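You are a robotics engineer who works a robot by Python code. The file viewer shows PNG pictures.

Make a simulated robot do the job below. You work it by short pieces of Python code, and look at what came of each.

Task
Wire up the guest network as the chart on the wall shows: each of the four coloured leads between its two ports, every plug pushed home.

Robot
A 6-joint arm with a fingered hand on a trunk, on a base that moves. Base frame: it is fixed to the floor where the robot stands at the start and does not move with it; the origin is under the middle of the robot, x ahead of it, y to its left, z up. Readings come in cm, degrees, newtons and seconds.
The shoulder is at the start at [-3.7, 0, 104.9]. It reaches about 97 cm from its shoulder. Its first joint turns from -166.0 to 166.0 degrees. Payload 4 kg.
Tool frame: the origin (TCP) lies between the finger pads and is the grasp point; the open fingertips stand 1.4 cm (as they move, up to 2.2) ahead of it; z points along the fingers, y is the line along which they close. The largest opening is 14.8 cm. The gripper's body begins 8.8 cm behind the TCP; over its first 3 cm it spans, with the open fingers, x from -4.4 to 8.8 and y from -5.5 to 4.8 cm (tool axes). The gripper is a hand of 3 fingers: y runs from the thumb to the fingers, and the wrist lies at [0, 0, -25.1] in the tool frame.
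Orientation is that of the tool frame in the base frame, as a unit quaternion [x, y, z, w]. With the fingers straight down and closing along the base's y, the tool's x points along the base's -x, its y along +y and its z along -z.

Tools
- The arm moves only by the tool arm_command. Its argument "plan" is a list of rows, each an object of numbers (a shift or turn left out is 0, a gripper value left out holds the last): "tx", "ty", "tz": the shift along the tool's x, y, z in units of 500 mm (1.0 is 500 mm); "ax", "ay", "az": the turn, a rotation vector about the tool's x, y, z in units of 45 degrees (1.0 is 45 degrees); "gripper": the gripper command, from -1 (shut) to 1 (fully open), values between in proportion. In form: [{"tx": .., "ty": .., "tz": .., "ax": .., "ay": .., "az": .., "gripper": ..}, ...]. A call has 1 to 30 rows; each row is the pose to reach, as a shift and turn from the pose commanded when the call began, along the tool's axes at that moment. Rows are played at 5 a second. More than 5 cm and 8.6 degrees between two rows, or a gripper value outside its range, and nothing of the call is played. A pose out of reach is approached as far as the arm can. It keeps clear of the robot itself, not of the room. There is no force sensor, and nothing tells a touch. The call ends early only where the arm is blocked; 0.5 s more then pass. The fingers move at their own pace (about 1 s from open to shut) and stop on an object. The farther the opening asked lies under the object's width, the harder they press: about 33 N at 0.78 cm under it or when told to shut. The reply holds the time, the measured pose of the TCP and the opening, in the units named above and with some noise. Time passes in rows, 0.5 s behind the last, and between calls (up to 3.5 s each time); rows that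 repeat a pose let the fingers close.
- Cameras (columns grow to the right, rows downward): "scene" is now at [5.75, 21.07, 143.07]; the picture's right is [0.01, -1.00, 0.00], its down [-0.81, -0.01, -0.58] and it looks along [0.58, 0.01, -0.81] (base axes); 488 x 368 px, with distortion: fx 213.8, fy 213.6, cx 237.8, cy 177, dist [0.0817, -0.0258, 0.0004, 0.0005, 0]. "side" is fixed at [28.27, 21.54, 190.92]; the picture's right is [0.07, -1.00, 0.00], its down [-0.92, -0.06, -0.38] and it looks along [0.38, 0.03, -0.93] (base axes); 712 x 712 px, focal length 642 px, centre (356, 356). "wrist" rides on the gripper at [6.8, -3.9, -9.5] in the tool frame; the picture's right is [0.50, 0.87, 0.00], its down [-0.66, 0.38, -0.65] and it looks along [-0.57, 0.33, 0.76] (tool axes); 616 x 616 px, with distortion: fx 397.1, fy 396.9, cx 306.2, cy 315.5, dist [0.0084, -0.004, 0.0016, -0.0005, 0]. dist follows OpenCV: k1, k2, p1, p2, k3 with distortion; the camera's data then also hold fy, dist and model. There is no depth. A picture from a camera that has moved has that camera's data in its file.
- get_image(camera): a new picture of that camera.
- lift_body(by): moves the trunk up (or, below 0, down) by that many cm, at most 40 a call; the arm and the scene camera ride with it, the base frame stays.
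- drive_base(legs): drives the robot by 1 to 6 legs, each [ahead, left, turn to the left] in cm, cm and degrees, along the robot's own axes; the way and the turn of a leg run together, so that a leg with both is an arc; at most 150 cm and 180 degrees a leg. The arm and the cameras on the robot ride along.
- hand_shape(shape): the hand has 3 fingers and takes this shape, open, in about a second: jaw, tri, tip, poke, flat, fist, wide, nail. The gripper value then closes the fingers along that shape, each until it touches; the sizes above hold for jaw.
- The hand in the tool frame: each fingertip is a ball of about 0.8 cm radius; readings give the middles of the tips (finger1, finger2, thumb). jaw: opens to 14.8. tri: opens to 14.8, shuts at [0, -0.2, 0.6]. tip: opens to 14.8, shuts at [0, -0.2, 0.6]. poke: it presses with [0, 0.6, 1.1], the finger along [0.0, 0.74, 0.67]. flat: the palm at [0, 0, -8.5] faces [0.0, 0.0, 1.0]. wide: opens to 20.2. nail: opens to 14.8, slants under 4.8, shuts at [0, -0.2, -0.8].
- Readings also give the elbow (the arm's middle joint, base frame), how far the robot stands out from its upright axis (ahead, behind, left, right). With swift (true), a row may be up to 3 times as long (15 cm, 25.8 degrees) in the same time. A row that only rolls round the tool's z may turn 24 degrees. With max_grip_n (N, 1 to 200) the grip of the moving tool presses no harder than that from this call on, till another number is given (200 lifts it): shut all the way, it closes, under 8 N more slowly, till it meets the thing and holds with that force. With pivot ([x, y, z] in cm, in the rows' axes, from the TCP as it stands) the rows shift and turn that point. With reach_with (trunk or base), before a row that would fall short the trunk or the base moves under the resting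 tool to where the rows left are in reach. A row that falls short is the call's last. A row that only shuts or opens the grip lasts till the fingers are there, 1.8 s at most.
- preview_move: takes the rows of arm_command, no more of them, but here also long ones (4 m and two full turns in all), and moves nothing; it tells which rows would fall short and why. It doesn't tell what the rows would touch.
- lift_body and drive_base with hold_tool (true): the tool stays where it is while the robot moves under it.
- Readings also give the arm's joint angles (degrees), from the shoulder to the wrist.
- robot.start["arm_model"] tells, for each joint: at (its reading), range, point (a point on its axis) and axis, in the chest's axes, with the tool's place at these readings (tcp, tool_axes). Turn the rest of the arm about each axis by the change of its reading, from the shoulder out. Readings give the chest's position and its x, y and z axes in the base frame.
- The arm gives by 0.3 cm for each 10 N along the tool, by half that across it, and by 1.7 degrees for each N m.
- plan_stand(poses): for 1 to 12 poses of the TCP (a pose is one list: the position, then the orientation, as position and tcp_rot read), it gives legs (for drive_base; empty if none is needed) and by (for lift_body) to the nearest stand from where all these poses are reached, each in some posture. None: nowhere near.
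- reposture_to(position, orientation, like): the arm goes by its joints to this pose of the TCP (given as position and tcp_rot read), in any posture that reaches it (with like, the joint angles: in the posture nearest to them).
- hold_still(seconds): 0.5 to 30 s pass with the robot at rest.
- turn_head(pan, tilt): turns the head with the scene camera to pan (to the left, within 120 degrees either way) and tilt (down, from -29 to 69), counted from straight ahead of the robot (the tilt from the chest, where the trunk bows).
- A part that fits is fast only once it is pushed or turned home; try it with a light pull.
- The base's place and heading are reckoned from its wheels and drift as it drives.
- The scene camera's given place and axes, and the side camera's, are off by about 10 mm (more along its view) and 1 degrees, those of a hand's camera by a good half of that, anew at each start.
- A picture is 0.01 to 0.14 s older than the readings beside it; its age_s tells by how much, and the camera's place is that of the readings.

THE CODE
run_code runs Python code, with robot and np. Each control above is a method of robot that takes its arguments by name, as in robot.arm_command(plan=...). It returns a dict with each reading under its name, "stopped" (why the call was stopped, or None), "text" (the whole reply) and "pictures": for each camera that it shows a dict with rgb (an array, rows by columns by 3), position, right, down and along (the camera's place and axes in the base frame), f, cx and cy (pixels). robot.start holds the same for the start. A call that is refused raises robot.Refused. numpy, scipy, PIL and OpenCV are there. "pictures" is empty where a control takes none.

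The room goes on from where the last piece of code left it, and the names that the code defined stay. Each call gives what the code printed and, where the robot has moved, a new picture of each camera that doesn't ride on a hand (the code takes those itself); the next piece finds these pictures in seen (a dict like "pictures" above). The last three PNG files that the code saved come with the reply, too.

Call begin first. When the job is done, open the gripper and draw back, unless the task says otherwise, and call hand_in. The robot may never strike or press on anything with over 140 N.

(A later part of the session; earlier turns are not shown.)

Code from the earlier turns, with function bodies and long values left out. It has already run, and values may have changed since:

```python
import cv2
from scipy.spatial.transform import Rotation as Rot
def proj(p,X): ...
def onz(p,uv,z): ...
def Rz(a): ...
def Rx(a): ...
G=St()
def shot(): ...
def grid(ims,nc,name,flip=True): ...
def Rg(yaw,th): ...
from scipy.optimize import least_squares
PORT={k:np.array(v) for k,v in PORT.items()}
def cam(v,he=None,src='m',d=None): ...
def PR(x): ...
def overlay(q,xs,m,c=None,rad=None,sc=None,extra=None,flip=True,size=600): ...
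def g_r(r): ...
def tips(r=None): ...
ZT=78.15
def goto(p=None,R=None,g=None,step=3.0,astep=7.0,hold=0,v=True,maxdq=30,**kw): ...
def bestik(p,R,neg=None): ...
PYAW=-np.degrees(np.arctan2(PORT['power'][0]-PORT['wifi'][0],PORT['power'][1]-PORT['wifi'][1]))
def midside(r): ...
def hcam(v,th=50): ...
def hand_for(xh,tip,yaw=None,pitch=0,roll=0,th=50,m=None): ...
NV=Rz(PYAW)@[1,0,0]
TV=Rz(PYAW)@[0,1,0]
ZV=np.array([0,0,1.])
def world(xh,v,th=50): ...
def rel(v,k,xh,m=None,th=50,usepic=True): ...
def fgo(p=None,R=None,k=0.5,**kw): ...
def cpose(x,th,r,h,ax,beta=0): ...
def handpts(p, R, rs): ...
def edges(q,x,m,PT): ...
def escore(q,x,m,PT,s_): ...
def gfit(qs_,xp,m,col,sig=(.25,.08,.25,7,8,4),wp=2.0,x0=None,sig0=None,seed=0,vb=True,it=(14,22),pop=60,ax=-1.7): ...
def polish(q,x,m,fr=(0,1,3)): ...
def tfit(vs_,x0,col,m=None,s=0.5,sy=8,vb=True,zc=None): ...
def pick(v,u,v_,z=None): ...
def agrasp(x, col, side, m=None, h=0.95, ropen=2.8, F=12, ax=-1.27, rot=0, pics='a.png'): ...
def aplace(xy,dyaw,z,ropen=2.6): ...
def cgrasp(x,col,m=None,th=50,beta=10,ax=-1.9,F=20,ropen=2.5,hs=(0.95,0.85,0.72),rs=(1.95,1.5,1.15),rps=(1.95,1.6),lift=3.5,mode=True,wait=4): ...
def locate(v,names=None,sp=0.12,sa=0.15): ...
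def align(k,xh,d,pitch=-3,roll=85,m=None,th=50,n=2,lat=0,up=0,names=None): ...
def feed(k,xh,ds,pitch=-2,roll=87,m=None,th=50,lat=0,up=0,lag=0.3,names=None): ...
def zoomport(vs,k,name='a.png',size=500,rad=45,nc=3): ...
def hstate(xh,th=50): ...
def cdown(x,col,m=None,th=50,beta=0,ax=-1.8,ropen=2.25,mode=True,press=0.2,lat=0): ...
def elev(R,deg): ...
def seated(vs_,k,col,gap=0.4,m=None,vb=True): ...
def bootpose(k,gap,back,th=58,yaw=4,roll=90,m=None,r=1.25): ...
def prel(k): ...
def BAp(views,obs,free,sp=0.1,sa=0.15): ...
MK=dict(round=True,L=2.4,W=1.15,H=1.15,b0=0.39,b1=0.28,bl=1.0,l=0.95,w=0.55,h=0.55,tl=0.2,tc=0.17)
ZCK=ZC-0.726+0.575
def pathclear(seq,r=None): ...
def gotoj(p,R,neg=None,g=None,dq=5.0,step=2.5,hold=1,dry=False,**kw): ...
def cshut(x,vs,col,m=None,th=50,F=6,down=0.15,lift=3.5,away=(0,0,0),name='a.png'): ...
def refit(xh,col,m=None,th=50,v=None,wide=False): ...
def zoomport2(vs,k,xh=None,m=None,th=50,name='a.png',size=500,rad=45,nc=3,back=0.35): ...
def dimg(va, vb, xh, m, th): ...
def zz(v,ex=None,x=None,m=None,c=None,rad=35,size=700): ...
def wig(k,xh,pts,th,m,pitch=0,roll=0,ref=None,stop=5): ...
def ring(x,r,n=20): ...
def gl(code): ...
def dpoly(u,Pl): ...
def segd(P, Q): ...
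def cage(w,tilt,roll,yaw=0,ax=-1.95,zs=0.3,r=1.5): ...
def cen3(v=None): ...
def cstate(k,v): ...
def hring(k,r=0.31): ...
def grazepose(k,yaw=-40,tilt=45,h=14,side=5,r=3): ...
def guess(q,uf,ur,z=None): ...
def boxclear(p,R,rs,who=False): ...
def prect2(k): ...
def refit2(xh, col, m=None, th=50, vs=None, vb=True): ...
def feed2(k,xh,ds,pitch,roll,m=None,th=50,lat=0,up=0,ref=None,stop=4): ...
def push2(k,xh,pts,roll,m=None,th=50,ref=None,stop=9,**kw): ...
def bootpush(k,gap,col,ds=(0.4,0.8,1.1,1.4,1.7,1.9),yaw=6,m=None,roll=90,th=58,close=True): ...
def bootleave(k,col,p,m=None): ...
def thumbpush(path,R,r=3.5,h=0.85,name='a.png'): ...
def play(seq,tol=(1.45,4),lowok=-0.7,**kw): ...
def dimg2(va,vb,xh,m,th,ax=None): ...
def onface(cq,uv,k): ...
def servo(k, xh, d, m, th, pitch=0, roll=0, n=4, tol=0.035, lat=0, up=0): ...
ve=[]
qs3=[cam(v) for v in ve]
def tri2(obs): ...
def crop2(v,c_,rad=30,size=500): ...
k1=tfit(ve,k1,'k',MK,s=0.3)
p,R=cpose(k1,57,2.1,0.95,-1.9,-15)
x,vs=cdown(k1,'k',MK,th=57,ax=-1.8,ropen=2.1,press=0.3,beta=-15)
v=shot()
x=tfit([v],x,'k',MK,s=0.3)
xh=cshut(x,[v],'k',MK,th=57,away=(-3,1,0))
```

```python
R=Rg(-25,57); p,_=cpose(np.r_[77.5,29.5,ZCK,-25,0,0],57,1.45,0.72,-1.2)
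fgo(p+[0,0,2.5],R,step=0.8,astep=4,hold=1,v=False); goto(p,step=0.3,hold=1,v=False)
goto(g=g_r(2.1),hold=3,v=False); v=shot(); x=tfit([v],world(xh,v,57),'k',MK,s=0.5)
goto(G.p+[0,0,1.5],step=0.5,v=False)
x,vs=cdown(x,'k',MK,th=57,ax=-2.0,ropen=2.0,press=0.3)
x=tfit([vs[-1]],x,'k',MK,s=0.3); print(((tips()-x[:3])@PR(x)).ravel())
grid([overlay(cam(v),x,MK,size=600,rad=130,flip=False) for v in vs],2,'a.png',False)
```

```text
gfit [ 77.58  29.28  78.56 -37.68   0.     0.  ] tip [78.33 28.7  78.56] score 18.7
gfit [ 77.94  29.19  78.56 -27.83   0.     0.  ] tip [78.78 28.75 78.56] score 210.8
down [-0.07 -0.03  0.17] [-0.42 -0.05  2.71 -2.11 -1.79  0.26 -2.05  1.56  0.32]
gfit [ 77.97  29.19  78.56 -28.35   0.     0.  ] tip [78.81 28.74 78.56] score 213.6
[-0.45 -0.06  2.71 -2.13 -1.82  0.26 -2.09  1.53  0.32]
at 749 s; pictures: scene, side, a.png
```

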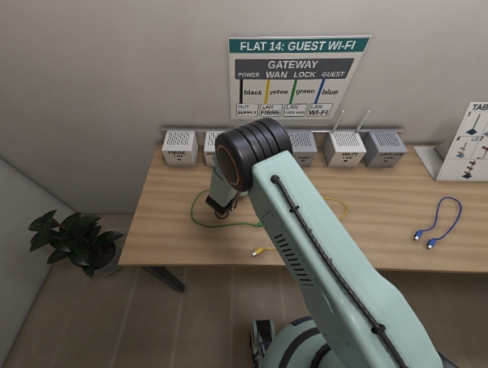

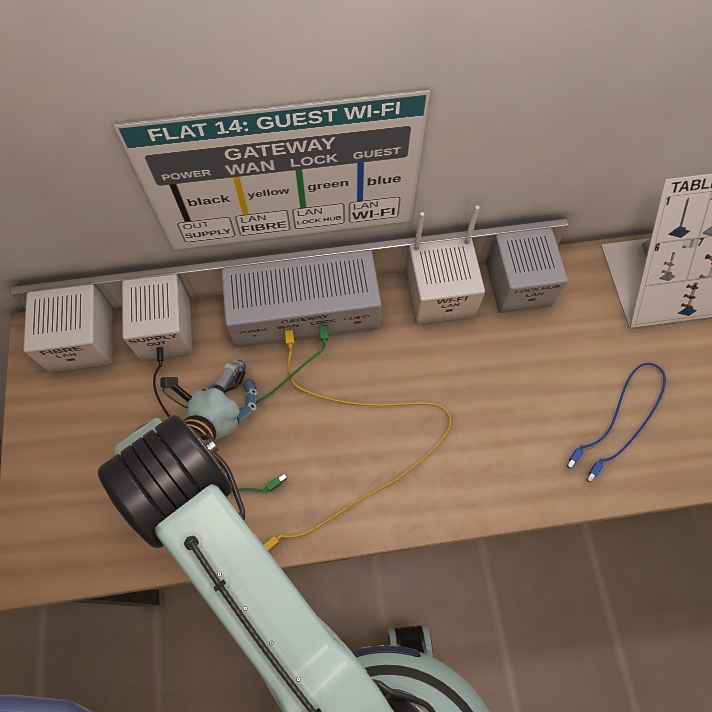

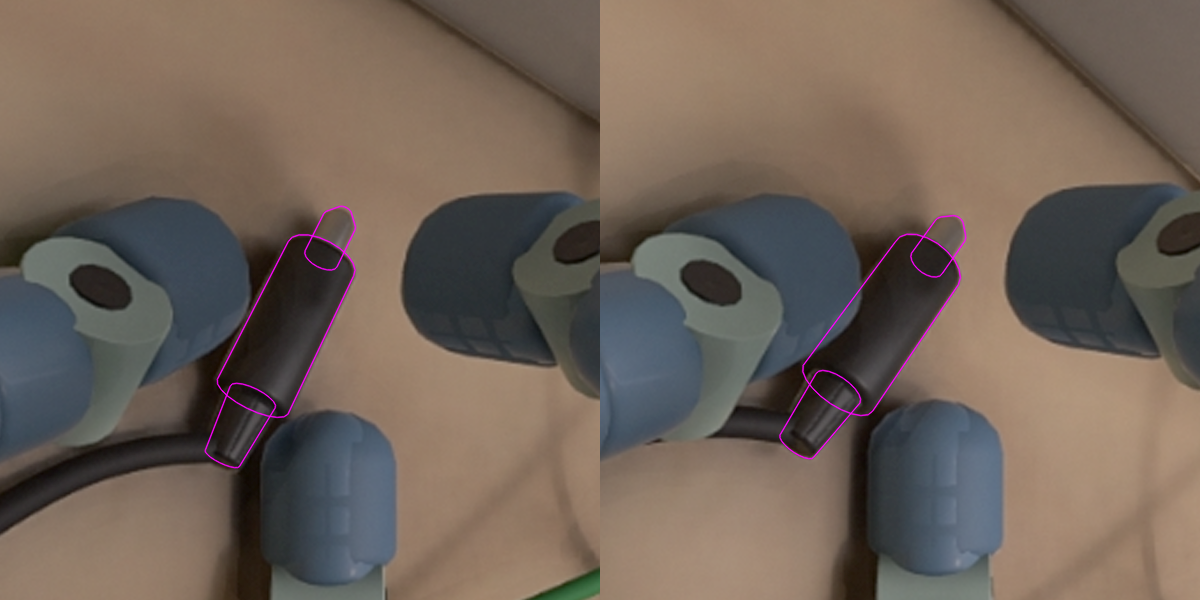

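```python
xh=cshut(x,vs[-1:],'k',MK,th=57,away=(-1,0,0))
RP=Rz(PYAW); O_=PORT['wan']
def tolocal(P_): return (np.atleast_2d(P_)-[O_[0],O_[1],0])@RP
ts=tolocal(PORT['supply'])[0][1]
BOXES=[(ts-5.0,ts+5.2),(tolocal([83.3,30.1,0])[0][1]-29,tolocal([83.3,30.1,0])[0][1]),(ts+6,ts+26),(-60,-17)]
def boxsdf(P_):
    L_=tolocal(P_); o=[]
    for t0,t1 in BOXES:
        d_=np.c_[-L_[:,0],np.maximum(t0-L_[:,1],L_[:,1]-t1),L_[:,2]-88.48]; o.append(np.linalg.norm(np.maximum(d_,0),axis=1)+np.minimum(d_.max(1),0))
    return np.min(o,0)
def boxclear(p,R,rs):
    Hh=handpts(p,R,rs); d_=boxsdf(Hh[:,:3])-Hh[:,3]; z_=Hh[:,2]-Hh[:,3]
    return round(float(d_.min()),2),int(d_.argmin()),round(float(z_.min()-ZT),2),int(z_.argmin())
bis=(ZV-TV)/np.sqrt(2); E_=PORT['supply']-5.0*TV; E_[2]=88.48
for hb in (1.5,0.5,0.0):
    p,R=hand_for(xh,E_+4.2*NV+hb*bis,pitch=0,roll=45,th=57,m=MK); Hh=handpts(p,R,[1.4]*3); print(hb,p,np.round(boxsdf(Hh[:,:3])-Hh[:,3],2)[[0,4,5,6,8,9,10,48]],bestik(p,R,True))
```

```text
shut 0.77 [-0.11  0.12  0.12] [-1.67 -0.15  1.5  -1.87 -1.3   0.71 -2.02  0.9   0.34]
gfit [ 2.1   0.12 -0.9   3.61 -2.99  0.  ] tip [ 3.05  0.18 -0.95] score 186.2
0.68 [-1.63 -0.02  1.06 -1.87 -1.16  0.26 -1.88  1.13 -0.09]
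1.5 [84.28 36.63 90.11] [ 2.3   0.91  1.9   4.29  0.93  2.03  4.56 12.32] [-18.14  53.19   0.   103.6   -0.52 -49.14 108.54]
0.5 [84.3  37.34 89.4 ] [ 1.3   0.2   1.22  4.02  0.22  1.32  3.99 11.57] [-18.88  54.35   0.   102.6    0.42 -49.3  108.15]
0.0 [84.3  37.69 89.05] [ 0.8  -0.15  0.89  3.78 -0.13  0.97  3.72 11.2 ] [-19.25  54.93   0.   102.08   0.88 -49.37 107.96]
at 752 s; pictures: scene, side, a.png
```

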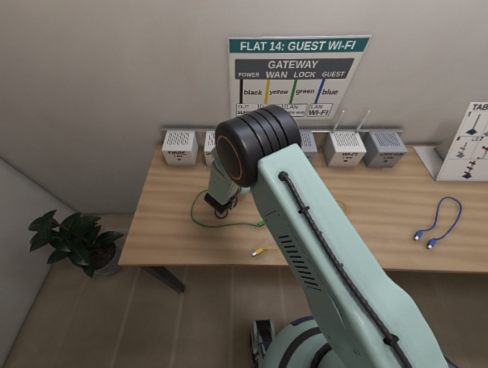

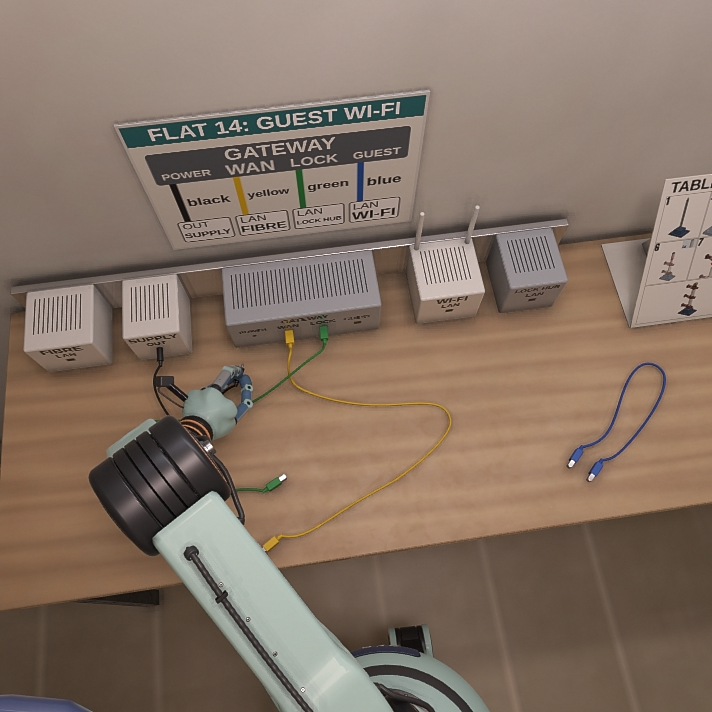

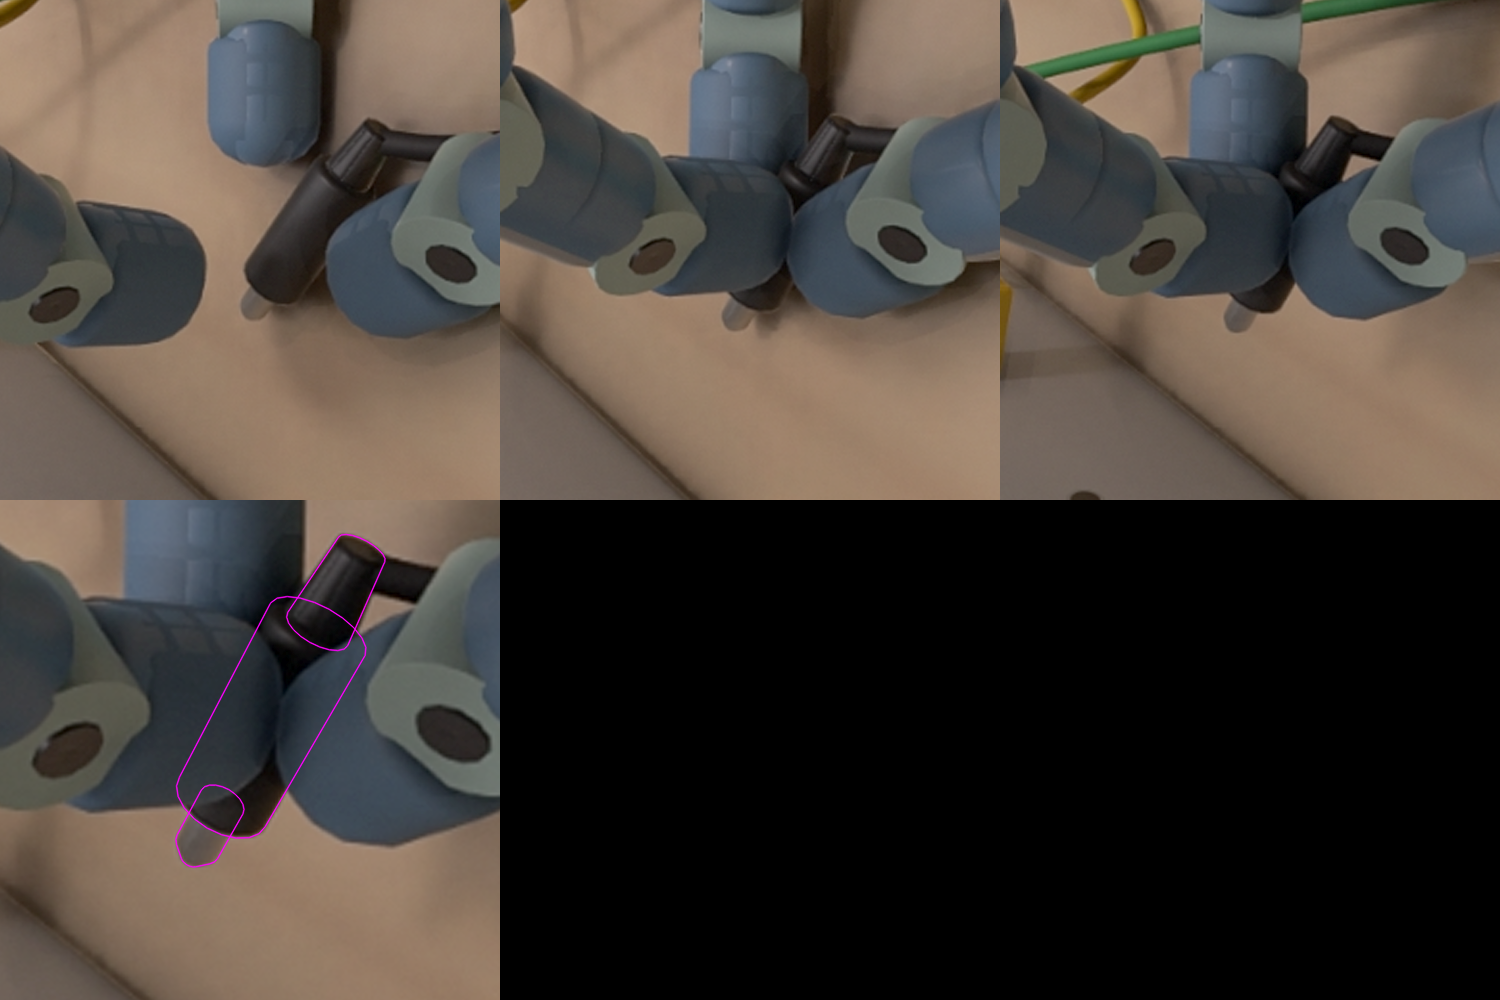

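```python
RE=Rz(PYAW-1.5)@Rx(45)@Rg(0,57)
def epose(h,la=0): return E_+1.45*NV+h*bis+la*(ZV+TV)/np.sqrt(2)-RE@midside(1.42)
vref=shot()
fgo((77.5,32,89),Rz(-12)@Rx(20)@Rg(0,57),step=1.0,astep=3,v=False)
fgo(epose(2.6)-3*NV,RE,step=0.8,astep=3,v=False); fgo(epose(1.9),RE,step=0.6,hold=2,v=False)
goto(epose(1.35),RE,step=0.3,hold=2); v=locate(shot()); print(v['ob'],v['d'],dimg2(vref,v,xh,MK,57),G.last['fingertips'])
def estate(v):
    T_=v['pt']+np.array(G.last['fingertips'])@v['Rt'].T; M_=(T_[1]+T_[2])/2-E_
    return np.round([M_@NV,M_@(ZV+TV)/np.sqrt(2),M_@bis],2),np.round(boxsdf(T_[1:])-0.8,2),np.round(np.linalg.norm(np.array(G.last['fingertips'])[:,:2],axis=1),2)
print(estate(v))
im=overlay(cam(v),world(xh,v,57),MK,size=700,rad=200,flip=False,extra=[np.array([E_,E_+8*NV]),np.array([E_,E_+8*TV]),np.array([E_,E_-8*ZV])]); grid([im],1,'a.png',False)
```

```text
at [84.54 36.77 90.  ] err [ 0.01  0.12 -0.07] ang 0.46 w 0.67 q [-16.7, 53.5, 0.0, 103.2, -5.9, -49.4, 110.5]
[] [0. 0. 0. 0. 0. 0.] (array([20., -5.]), 0.59) [[0.43, 0.25, 0.31], [-0.75, 0.79, 0.59], [0.0, -1.24, 0.57]]
(array([1.66, 0.1 , 1.41]), array([1.03, 0.93]), array([0.5 , 1.09, 1.24]))
at 759 s; pictures: scene, side, a.png
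```

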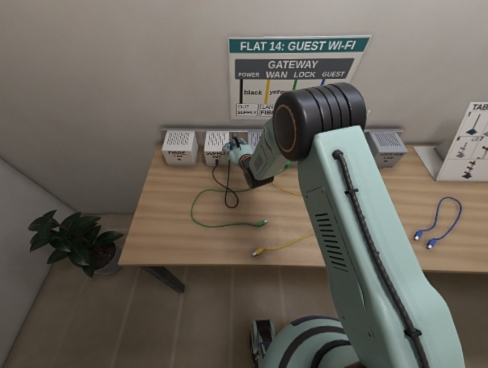

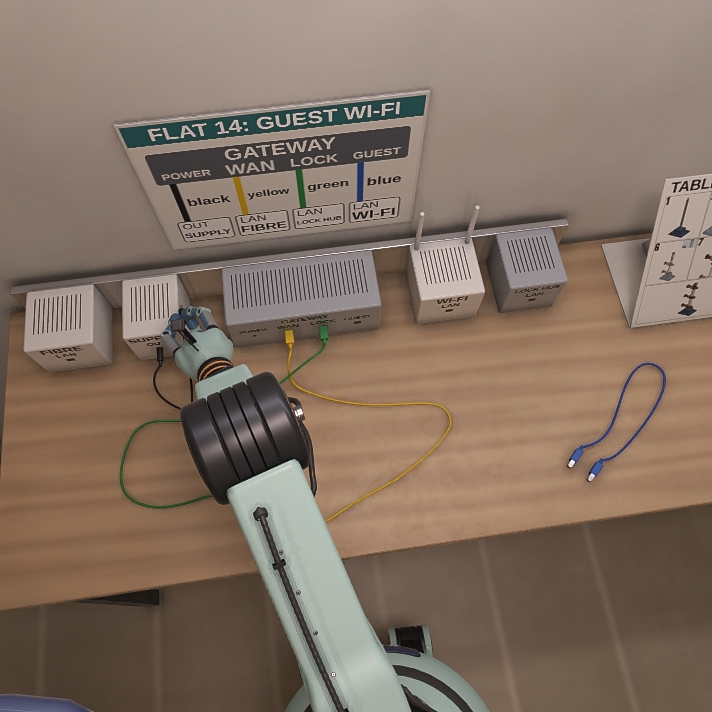

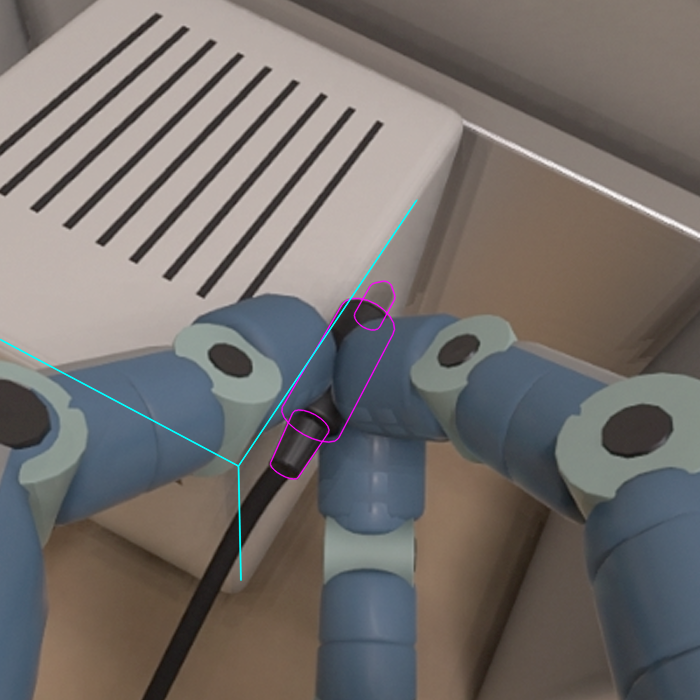

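```python
ref=v; vs=[]
for h,F_ in ((1.05,6),(0.85,6),(0.7,3),(0.55,3),(0.4,3),(0.25,3)):
    r=goto(epose(h,-0.06),RE,step=0.2,hold=3,max_grip_n=F_,v=False); q=shot(); vs.append(q); e=estate(q); print(h,e,'w',r['grip_width'],dimg2(ref,q,xh,MK,57))
    if e[0][2]-h>0.4: print('lag'); break
grid([overlay(hcam(q,57),xh,None,size=500,rad=90,flip=False) for q in vs],3,'a.png',False)
```

```text
1.05 (array([1.75, 0.08, 1.14]), array([0.83, 0.72]), array([0.5 , 1.09, 1.24])) w 0.67 (array([0.1, 0.1]), 0.99)
0.85 (array([1.77, 0.11, 0.94]), array([0.64, 0.6 ]), array([0.5 , 1.09, 1.24])) w 0.67 (array([0., 0.]), 0.94)
0.7 (array([ 1.78, -0.19,  0.94]), array([0.93, 0.41]), array([0.64, 1.18, 1.26])) w 0.75 (array([ 0.5, -0.3]), 0.95)
0.55 (array([ 1.74, -0.04,  0.74]), array([0.63, 0.33]), array([0.62, 1.13, 1.2 ])) w 0.76 (array([2.9, 1.1]), 0.96)
0.4 (array([ 1.72, -0.03,  0.69]), array([0.59, 0.3 ]), array([0.62, 1.13, 1.2 ])) w 0.82 (array([3.9, 1.2]), 0.96)
0.25 (array([ 1.85, -0.24,  0.63]), array([0.68, 0.11]), array([0.68, 1.15, 1.1 ])) w 0.77 (array([4.8, 1. ]), 0.95)
at 765 s; pictures: scene, side, a.png
```

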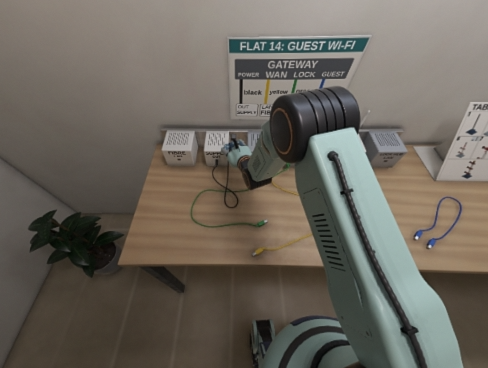

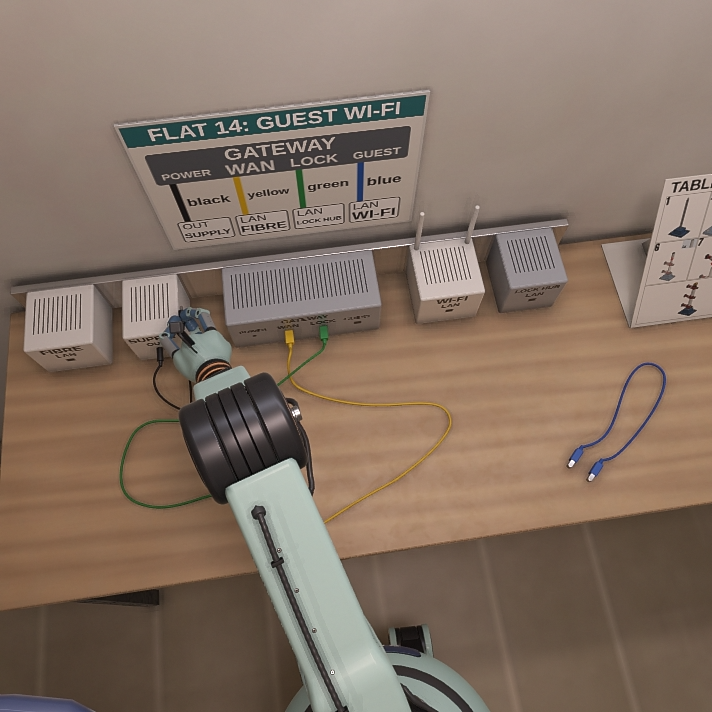

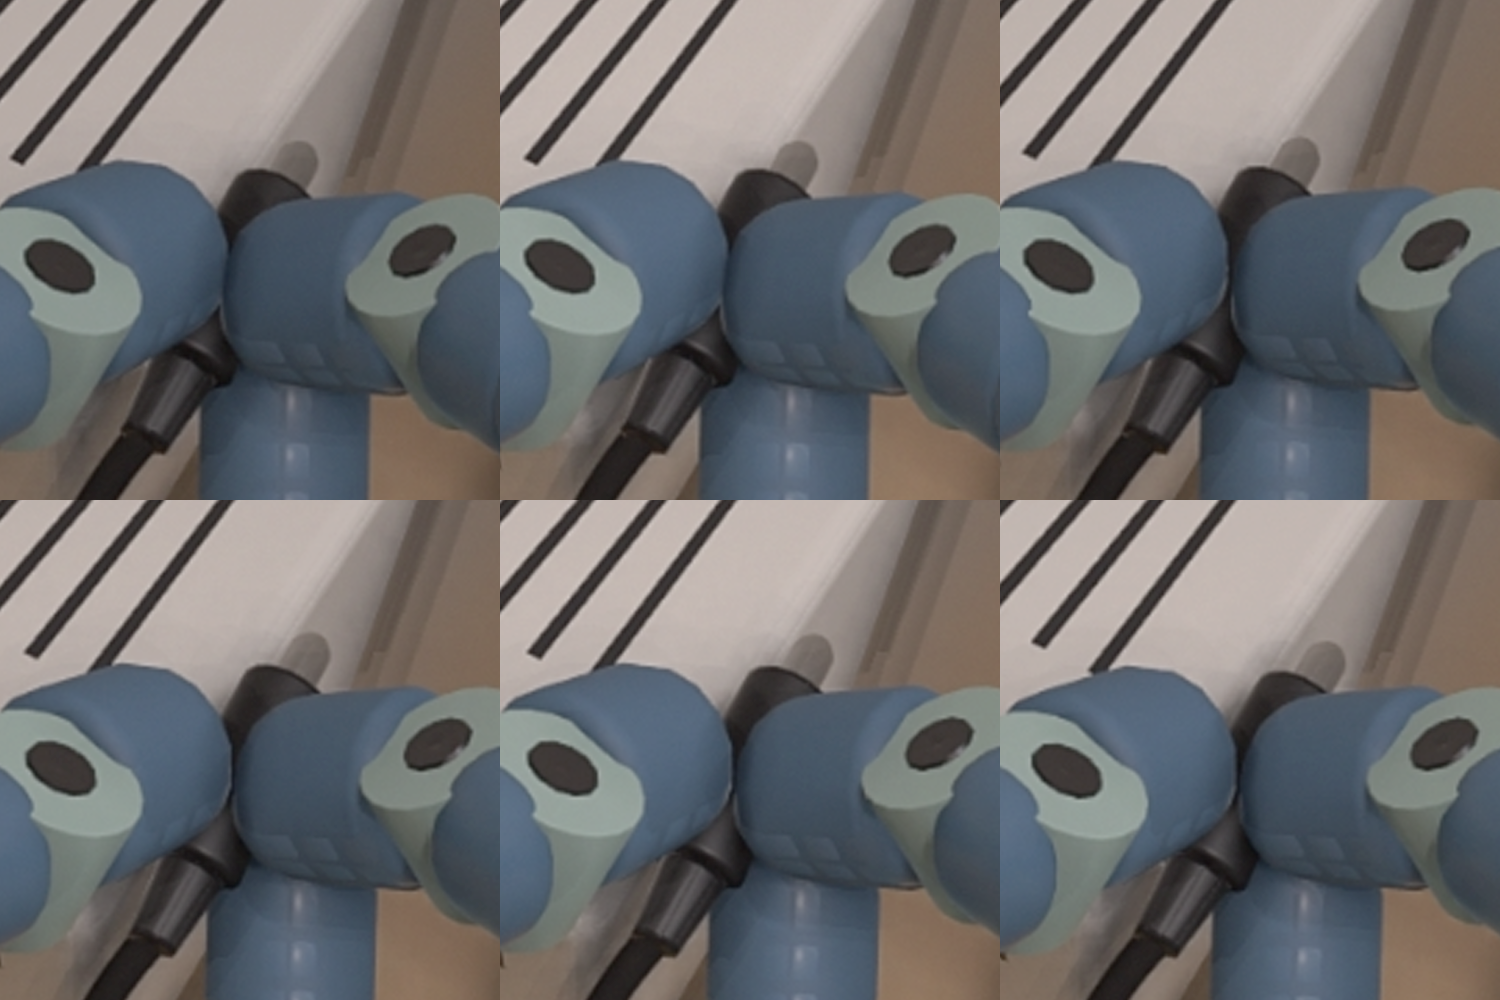

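```python
vs=[]
r=play([(epose(0.25,-0.03),RE,g_r(1.39)),(epose(0.1,-0.03),RE,g_r(1.39)),(epose(0.1,-0.03),RE,g_r(1.39))],max_grip_n=3); q=shot(); vs.append(q); print(estate(q),r['grip_width'],r['fingertips'])
grid([overlay(hcam(q,57),xh,None,size=600,rad=90,flip=False) for q in vs],1,'a.png',False)
```

```text
(array([ 1.79, -0.31,  0.32]), array([0.73, 0.09]), array([0.88, 1.7 , 1.23])) 1.13 [[0.74, 0.48, 0.43], [-1.02, 1.36, 0.62], [0.04, -1.23, 0.6]]
at 767 s; pictures: scene, side, a.png
```

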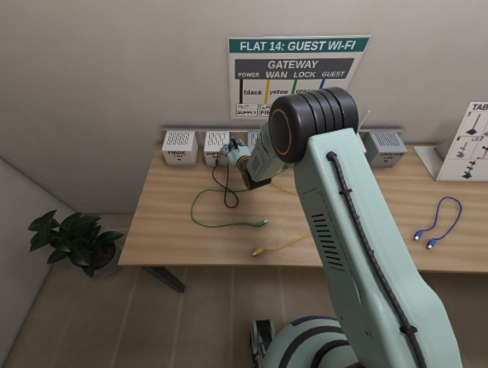

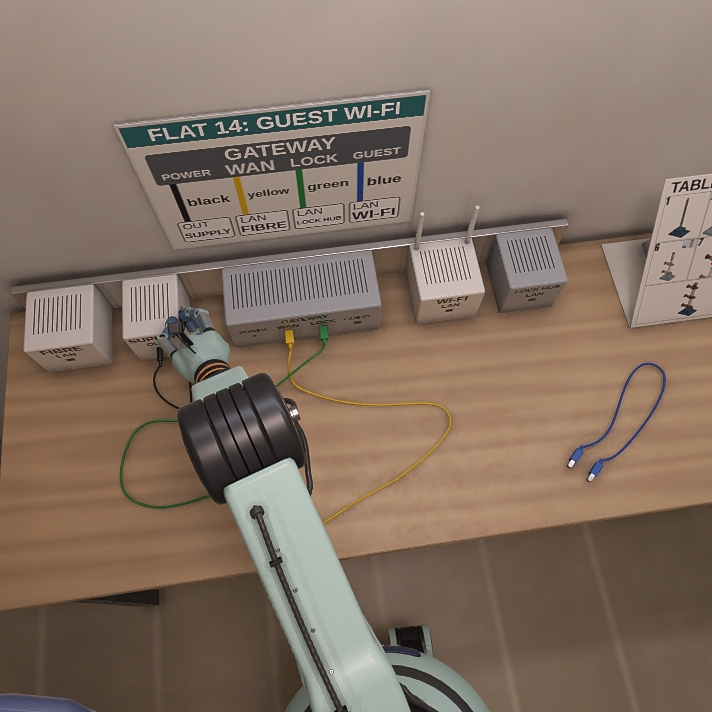

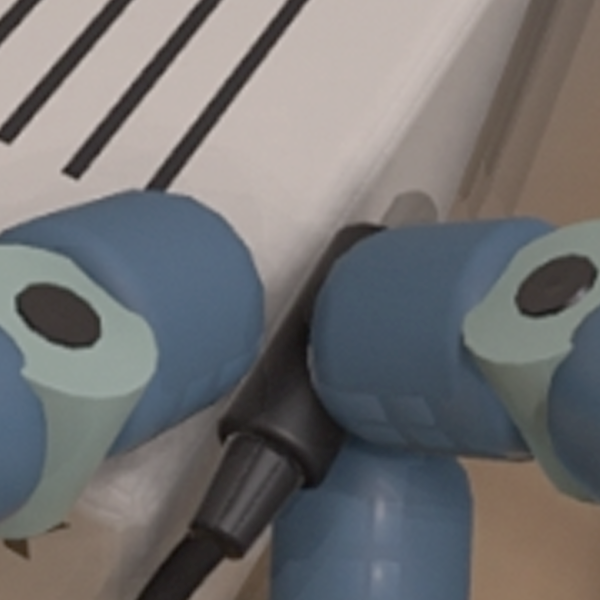

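```python
import matplotlib
```

```text
Traceback (most recent call last):
  File "code148", line 2, in <module>
    import matplotlib
ModuleNotFoundError: No module named 'matplotlib'
at 767 s; pictures: none, as the robot has not moved
```

```python
def xsec(q,x_):
    T_=q['pt']+np.array(G.last['fingertips'])@q['Rt'].T; print('tips (a,t,z) rel edge',np.round((T_-E_)@RP,2).tolist())
    w=world(x_,q,57); print('plug front',np.round((w[:3]-E_)@RP,2),'at -1.8',np.round((w[:3]+PR(w)@[-1.8,0,0]-E_)@RP,2),w[3:5])
q=shot()
x1=gfit([hcam(q,57)],xh+[0,-0.1,0.3,0,0,0],MK,'k',sig=(.25,.25,.3,6,8,0)); print(hstate(x1,57)); xsec(q,x1)
print(np.array(G.last['fingertips'])@Rg(0,57).T); print(RP.T@(q['pt']-G.p))
grid([overlay(cam(q),world(x1,q,57),MK,size=700,rad=120,flip=False,extra=[np.array([E_,E_+8*NV]),np.array([E_,E_+8*TV]),np.array([E_,E_-8*ZV])]),cv2.resize(q['rgb'],(700,700))],2,'a.png',False)
```

```text
gfit [ 2.14 -0.25 -0.44  1.13 -1.4   0.  ] tip [ 3.09 -0.23 -0.47] score 142.4
[-1.32  0.23  0.91 -1.76 -1.4  -0.11 -1.92  1.37 -0.42]
tips (a,t,z) rel edge [[2.32, -1.11, 1.01], [1.88, -1.53, -0.87], [1.7, 0.64, 0.89]]
plug front [ 3.63 -0.61  0.21] at -1.8 [ 1.83 -0.62  0.21] [-0.69 -0.04]
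[[ 0.84 -0.05  0.5 ]
 [ 0.41 -1.69 -0.51]
 [ 0.19  1.09 -0.81]]
[0.14 0.03 0.  ]
at 767 s; pictures: a.png
```

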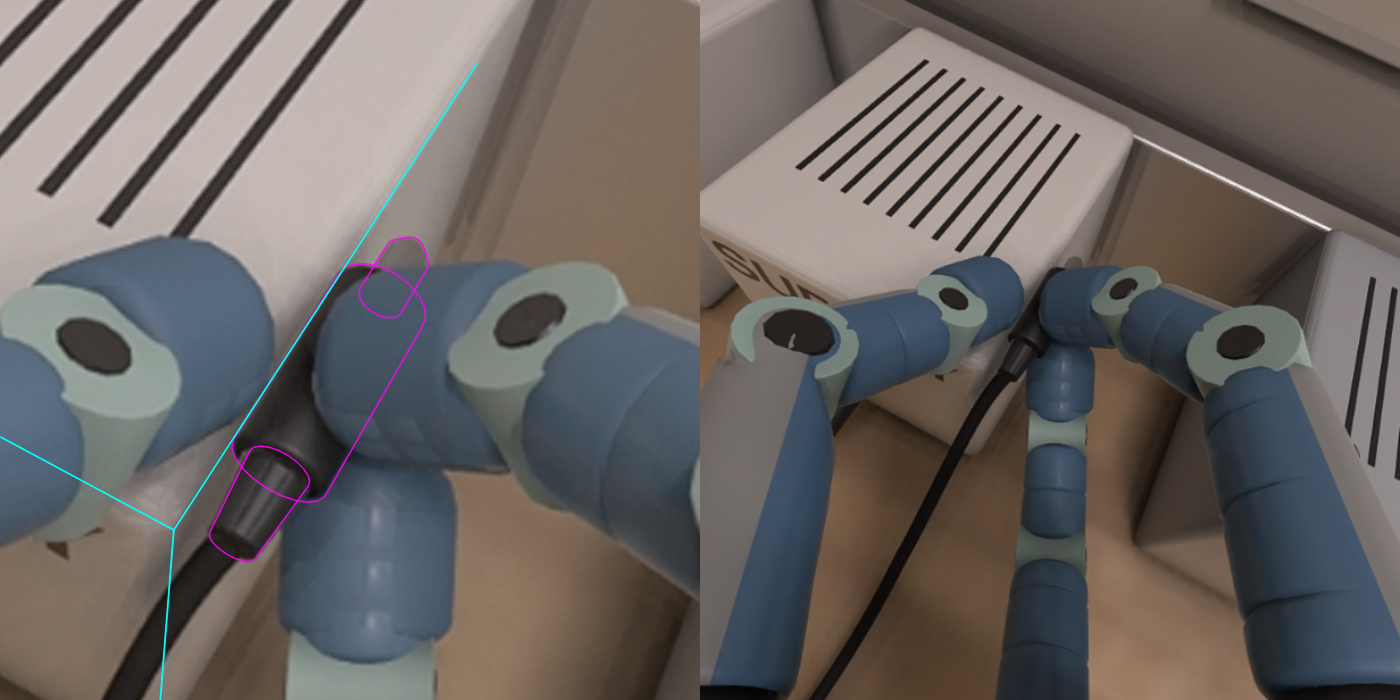

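```python
cP=E_+1.8*NV-0.6*TV; p0,R0=G.p.copy(),G.R.copy(); vs=[]
def ang3(q,c_):
    T_=(q['pt']+np.array(G.last['fingertips'])@q['Rt'].T-c_)@RP; return np.round(np.degrees(np.arctan2(T_[:,2],T_[:,1]))%360),np.round(np.hypot(T_[:,1],T_[:,2]),2)
for f_ in (0.5,1.0):
    Q=Rot.from_rotvec(np.radians(13*f_)*NV).as_matrix()
    r=goto(cP+Q@(p0-cP)+f_*(-0.08*TV-0.25*ZV),Q@R0,step=0.1,astep=2,hold=3,v=False); q=shot(); vs.append(q)
    print(r['grip_width'],r['fingertips'],ang3(q,cP),RP.T@(q['pt']-G.p))
    x1=gfit([hcam(q,57)],x1,MK,'k',sig=(.2,.2,.2,5,6,0),vb=False); print(hstate(x1,57)); xsec(q,x1)
grid([overlay(hcam(q,57),x1,None,size=600,rad=90,flip=False) for q in vs],2,'a.png',False)
```

```text
1.19 [[0.73, 0.64, 0.36], [-0.97, 0.98, 0.62], [-0.01, -1.36, 0.55]] (array([145., 242.,  32.]), array([1.03, 1.22, 1.39])) [ 0.08  0.01 -0.18]
[-1.36 -0.09  1.06 -1.71 -1.25 -0.2  -2.04  1.24 -0.47]
tips (a,t,z) rel edge [[2.23, -1.45, 0.59], [1.75, -1.18, -1.07], [1.54, 0.58, 0.74]]
plug front [ 3.53 -0.54 -0.1 ] at -1.8 [ 1.74 -0.56  0.04] [-0.62 -4.49]
1.16 [[0.77, 0.51, 0.31], [-0.9, 0.99, 0.56], [0.02, -1.31, 0.47]] (array([141., 247.,  40.]), array([0.98, 1.14, 1.4 ])) [ 0.05  0.16 -0.04]
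[-1.48  0.05  0.99 -1.79 -1.22 -0.18 -2.13  1.22 -0.46]
tips (a,t,z) rel edge [[2.15, -1.36, 0.62], [1.7, -1.04, -1.05], [1.49, 0.48, 0.9]]
plug front [ 3.57 -0.52 -0.05] at -1.8 [ 1.78 -0.55  0.08] [-0.38 -4.26]
at 770 s; pictures: scene, side, a.png
```

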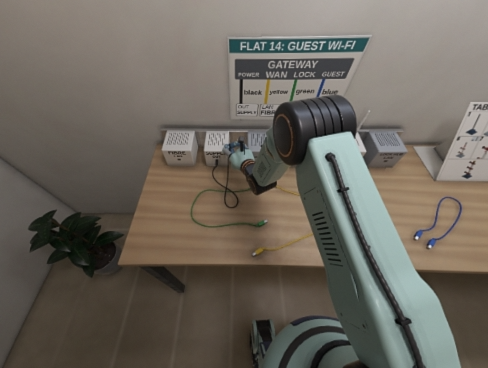

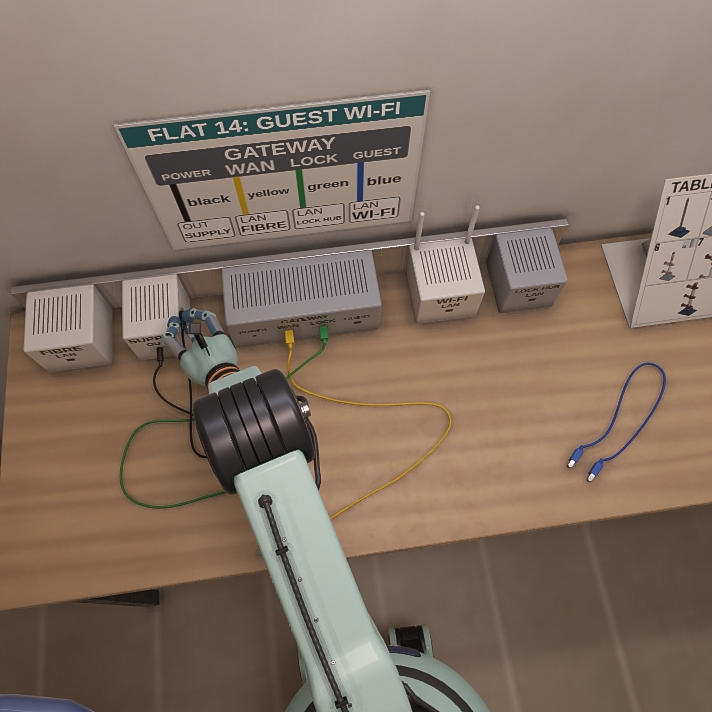

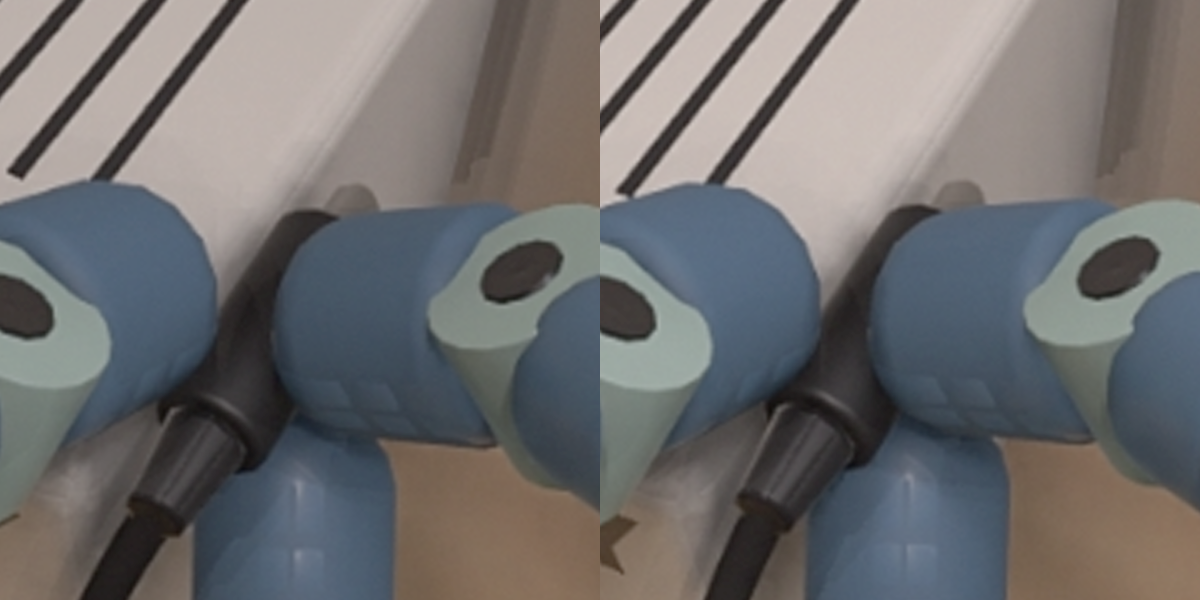

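```python
goto(g=g_r(1.0),hold=3,max_grip_n=5,v=False); print(G.last['grip_width'],G.last['fingertips'])
b2=(-0.84*TV+0.54*ZV)
goto(G.p+0.6*b2,step=0.15,hold=2,v=False); q1=shot(); print(G.last['grip_width'],G.last['fingertips'])
fgo(G.p+1.2*b2,step=0.4,v=False); fgo(G.p-6*NV-1*TV,step=0.8,v=False)
fgo((76.5,27,86.5),Rg(-1,57),step=0.8,astep=4,hold=2,v=False); q2=shot(); print(G.last['grip_width'],G.last['fingertips'])
xh=gfit([hcam(q2,57)],x1,MK,'k',sig=(.25,.15,.25,5,8,0)); print(hstate(xh,57))
grid([overlay(hcam(q,57),xh,m,size=500,rad=90,flip=False) for q,m in ((q1,None),(q2,None),(q2,MK))],3,'a.png',False)
```

```text
1.09 [[0.77, 0.51, 0.31], [-0.93, 1.01, 0.48], [-0.03, -1.2, 0.57]]
1.05 [[0.77, 0.51, 0.31], [-0.9, 0.87, 0.61], [-0.01, -1.31, 0.69]]
1.13 [[0.84, 0.38, 0.34], [-0.96, 1.04, 0.46], [-0.01, -1.31, 0.69]]
gfit [ 2.07 -0.07 -0.66 -3.5  -8.66  0.  ] tip [ 3.01 -0.12 -0.8 ] score 110.1
[-1.47  0.08  1.04 -1.77 -1.42 -0.12 -1.86  1.08 -0.56]
at 779 s; pictures: scene, side, a.png
```

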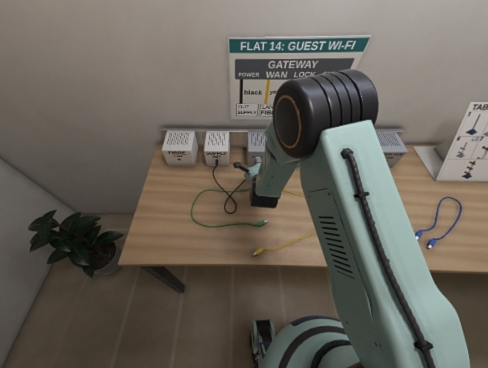

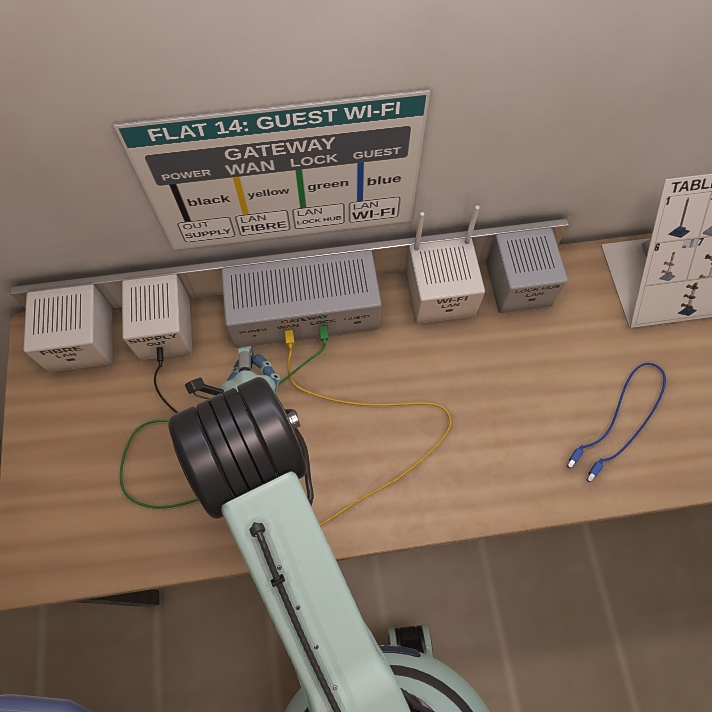

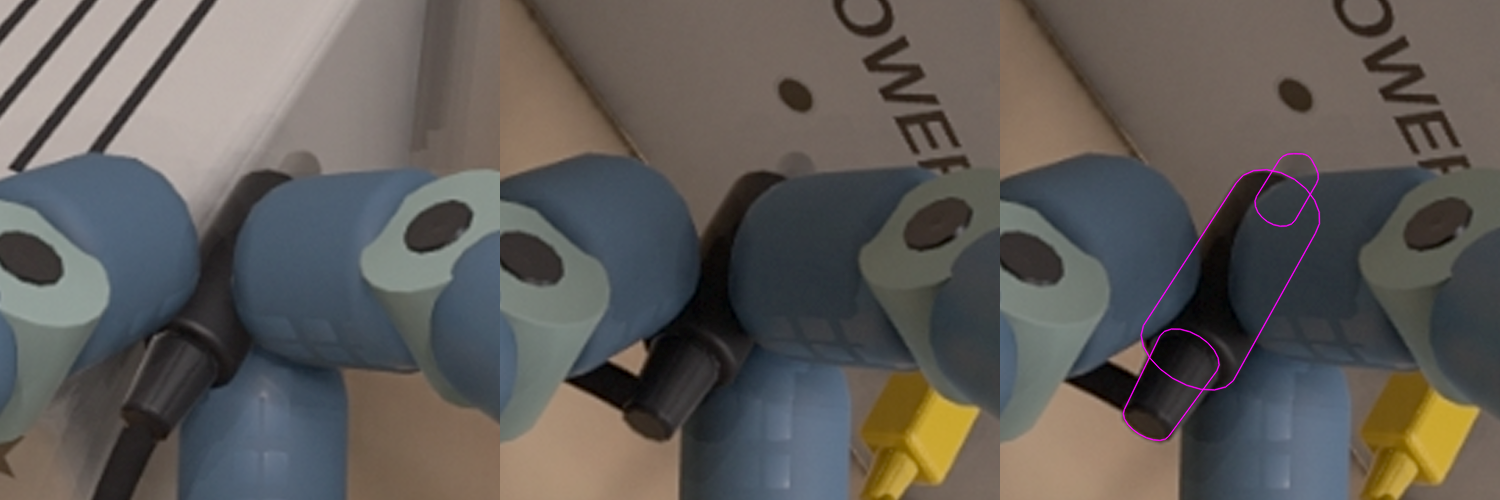

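```python
fgo((77,30,82),step=1,v=False); fgo((77,30,80.3),step=0.4,hold=1,v=False); ref=shot(); vs=[ref]; print(boxclear(G.p,G.R,[1.35]*3))
for F_ in (10,16):
    r=goto(hold=6,max_grip_n=F_,v=False); q=shot(); vs.append(q); s=dimg2(ref,q,xh,MK,57); print(F_,r['grip_width'],r['fingertips'],s)
    if np.hypot(*s[0])>5: break
r=goto(hold=10,v=False); q=shot(); vs.append(q); print(r['grip_width'],r['fingertips'],dimg2(ref,q,xh,MK,57))
grid([overlay(hcam(q,57),xh,None,size=450,rad=90,flip=False) for q in vs],4,'a.png',False)
```

```text
(3.87, 0, 0.37, 4)
10 1.01 [[0.6, 0.28, 0.41], [-0.81, 0.77, 0.46], [0.0, -1.31, 0.6]] (array([0.1, 1.1]), 0.99)
16 0.99 [[0.64, 0.27, 0.29], [-0.83, 0.8, 0.5], [0.04, -1.23, 0.53]] (array([0.3, 2.1]), 0.96)
0.99 [[0.64, 0.27, 0.29], [-0.83, 0.8, 0.5], [0.04, -1.23, 0.53]] (array([0.3, 2.1]), 0.97)
at 787 s; pictures: scene, side, a.png
```

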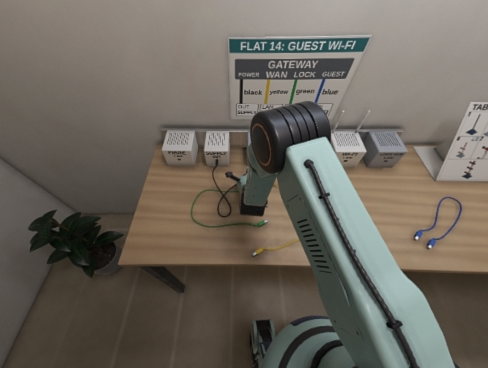

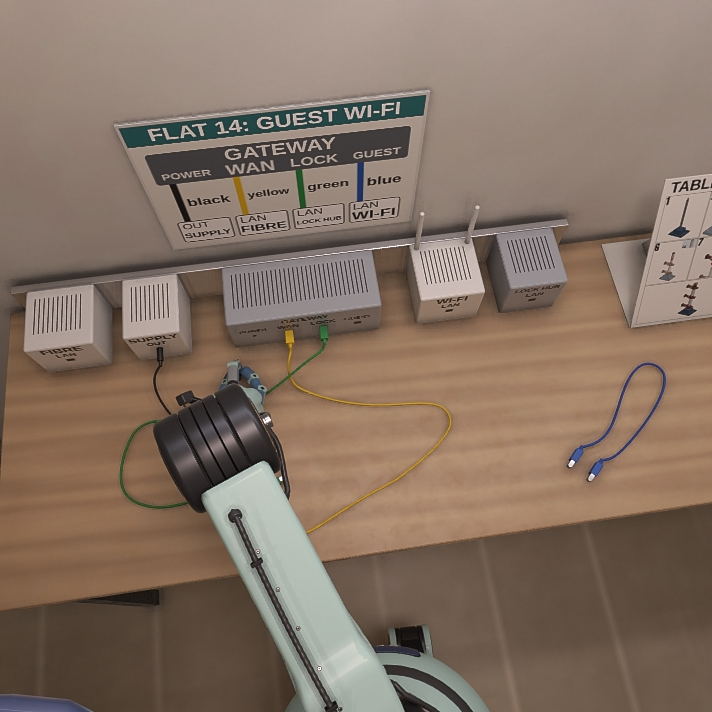

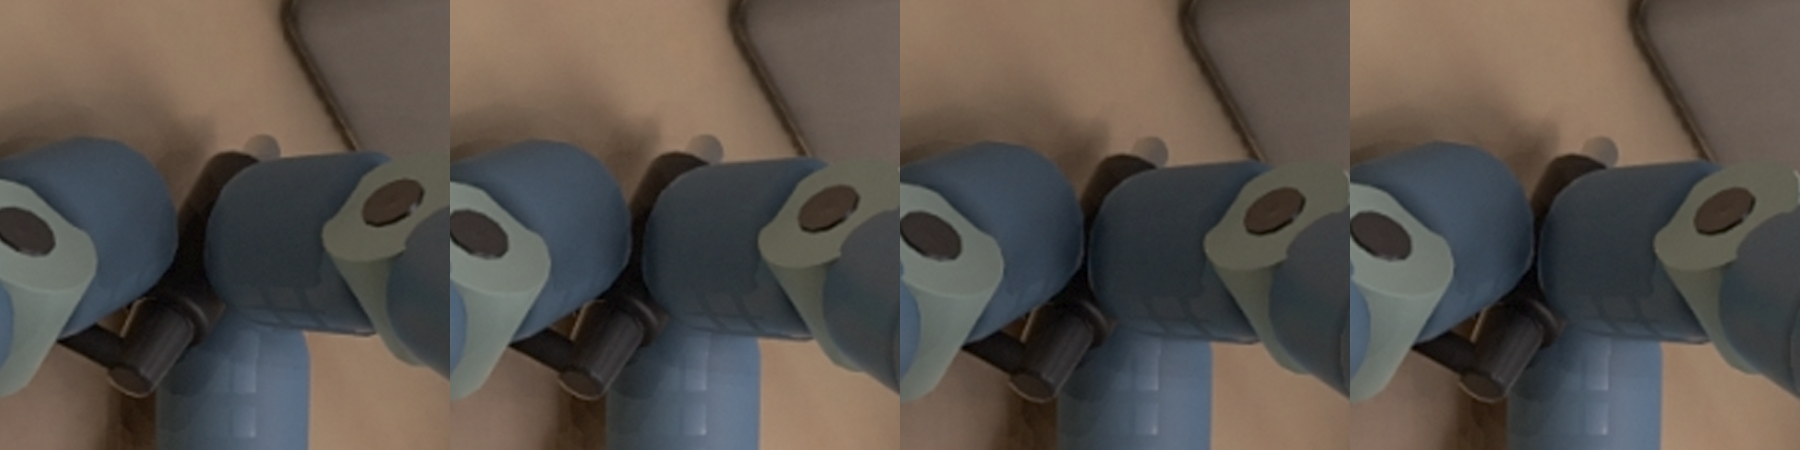

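```python
xh=gfit([hcam(vs[-1],57),hcam(vs[-2],57)],xh,MK,'k',sig=(.2,.15,.2,4,6,0)); print(hstate(xh,57)); xh=refit2(xh,'k',MK,57,vs=vs[-2:]); print(hstate(xh,57))
fgo(G.p+[0,0,3.5],step=1,v=False)
p,R=hand_for(xh,PORT['power']-2.0*NV,pitch=0,roll=0,th=57,m=MK); fgo(p,R,step=0.8,astep=3,hold=1)
va=align('power',xh,-1.0,pitch=0,roll=0,m=MK,th=57,n=2,lat=-0.6,up=-0.5)
ref=shot(); vs=[]
for d in (-0.6,-0.45,-0.33,-0.24,-0.16,-0.08,0.0,0.08,0.16,0.24):
    p,R=hand_for(xh,PORT['power']+d*NV-0.6*TV-0.5*ZV,pitch=0,roll=0,m=MK,th=57)
    goto(p,R,step=0.25,hold=1,v=False); q=locate(shot()); vs.append(q); s=dimg2(ref,q,xh,MK,57); print(d,rel(q,'power',xh,MK,57,usepic=False)[0],q['ob'],q['d'][:3],s)
    if np.hypot(*s[0])>0.6: break
goto(G.p-0.45*NV,step=0.2,hold=1,v=False); q=locate(shot()); print(dimg2(ref,q,xh,MK,57))
cz=PORT['power']-0.5*NV-0.4*TV-0.3*ZV
grid([zz(q_,None,c=cz,size=500,rad=40) for q_ in vs[-2:]]+[zz(vs[-1],None,world(xh,vs[-1],57),MK,c=cz,size=500,rad=40)],3,'a.png',False)
```

```text
gfit [  2.12  -0.07  -0.95  -1.25 -10.82   0.  ] tip [ 3.06 -0.09 -1.13] score 72.4
[-1.74  0.12  1.07 -1.9  -1.08  0.06 -2.02  1.11 -0.2 ]
gfit [  2.12  -0.06  -0.95  -1.29 -10.81   0.  ] tip [ 3.05 -0.09 -1.12] score 74.1
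[-1.73  0.12  1.06 -1.89 -1.08  0.05 -2.01  1.11 -0.21]
at [77.74 25.81 83.32] err [-0.   -0.09 -0.01] ang 0.31 w 0.99 q [-16.8, 59.9, 0.0, 114.5, 17.3, -67.9, 57.8]
rel [-1.04 -0.54 -0.53] [ 0.08 -0.19 -0.18] ['power'] [-0.01 -0.1   0.05] meas-cmd [-0.03  0.16 -0.07]
rel [-0.87 -0.66 -0.54] [ 0.07  0.29 -0.15] ['power'] [ 0.04 -0.03  0.09] meas-cmd [ 0.08 -0.04 -0.14]
-0.6 [-0.63 -0.62 -0.51] ['power'] [ 0.   -0.15  0.12] (array([0. , 0.1]), 1.0)
-0.45 [-0.47 -0.55 -0.36] ['power'] [-0.03 -0.11  0.03] (array([-0. ,  0.1]), 1.0)
-0.33 [-0.37 -0.56 -0.39] ['power'] [ 0.02 -0.07  0.1 ] (array([-0. ,  0.1]), 1.0)
-0.24 [-0.33 -0.55 -0.44] ['power'] [ 0.02 -0.07  0.09] (array([-0. ,  0.1]), 1.0)
-0.16 [-0.13 -0.54 -0.46] [] [0. 0. 0.] (array([-0. ,  0.2]), 1.0)
-0.08 [-0.13 -0.53 -0.46] [] [0. 0. 0.] (array([-0.1,  0.3]), 0.99)
0.0 [-0.11 -0.54 -0.45] [] [0. 0. 0.] (array([-0.3,  0.4]), 0.99)
0.08 [ 0.07 -0.53 -0.33] ['power'] [ 0.02 -0.16  0.15] (array([-9.4, -8.5]), 0.59)
(array([ 8.7, -5.3]), 0.56)
at 798 s; pictures: scene, side, a.png
```

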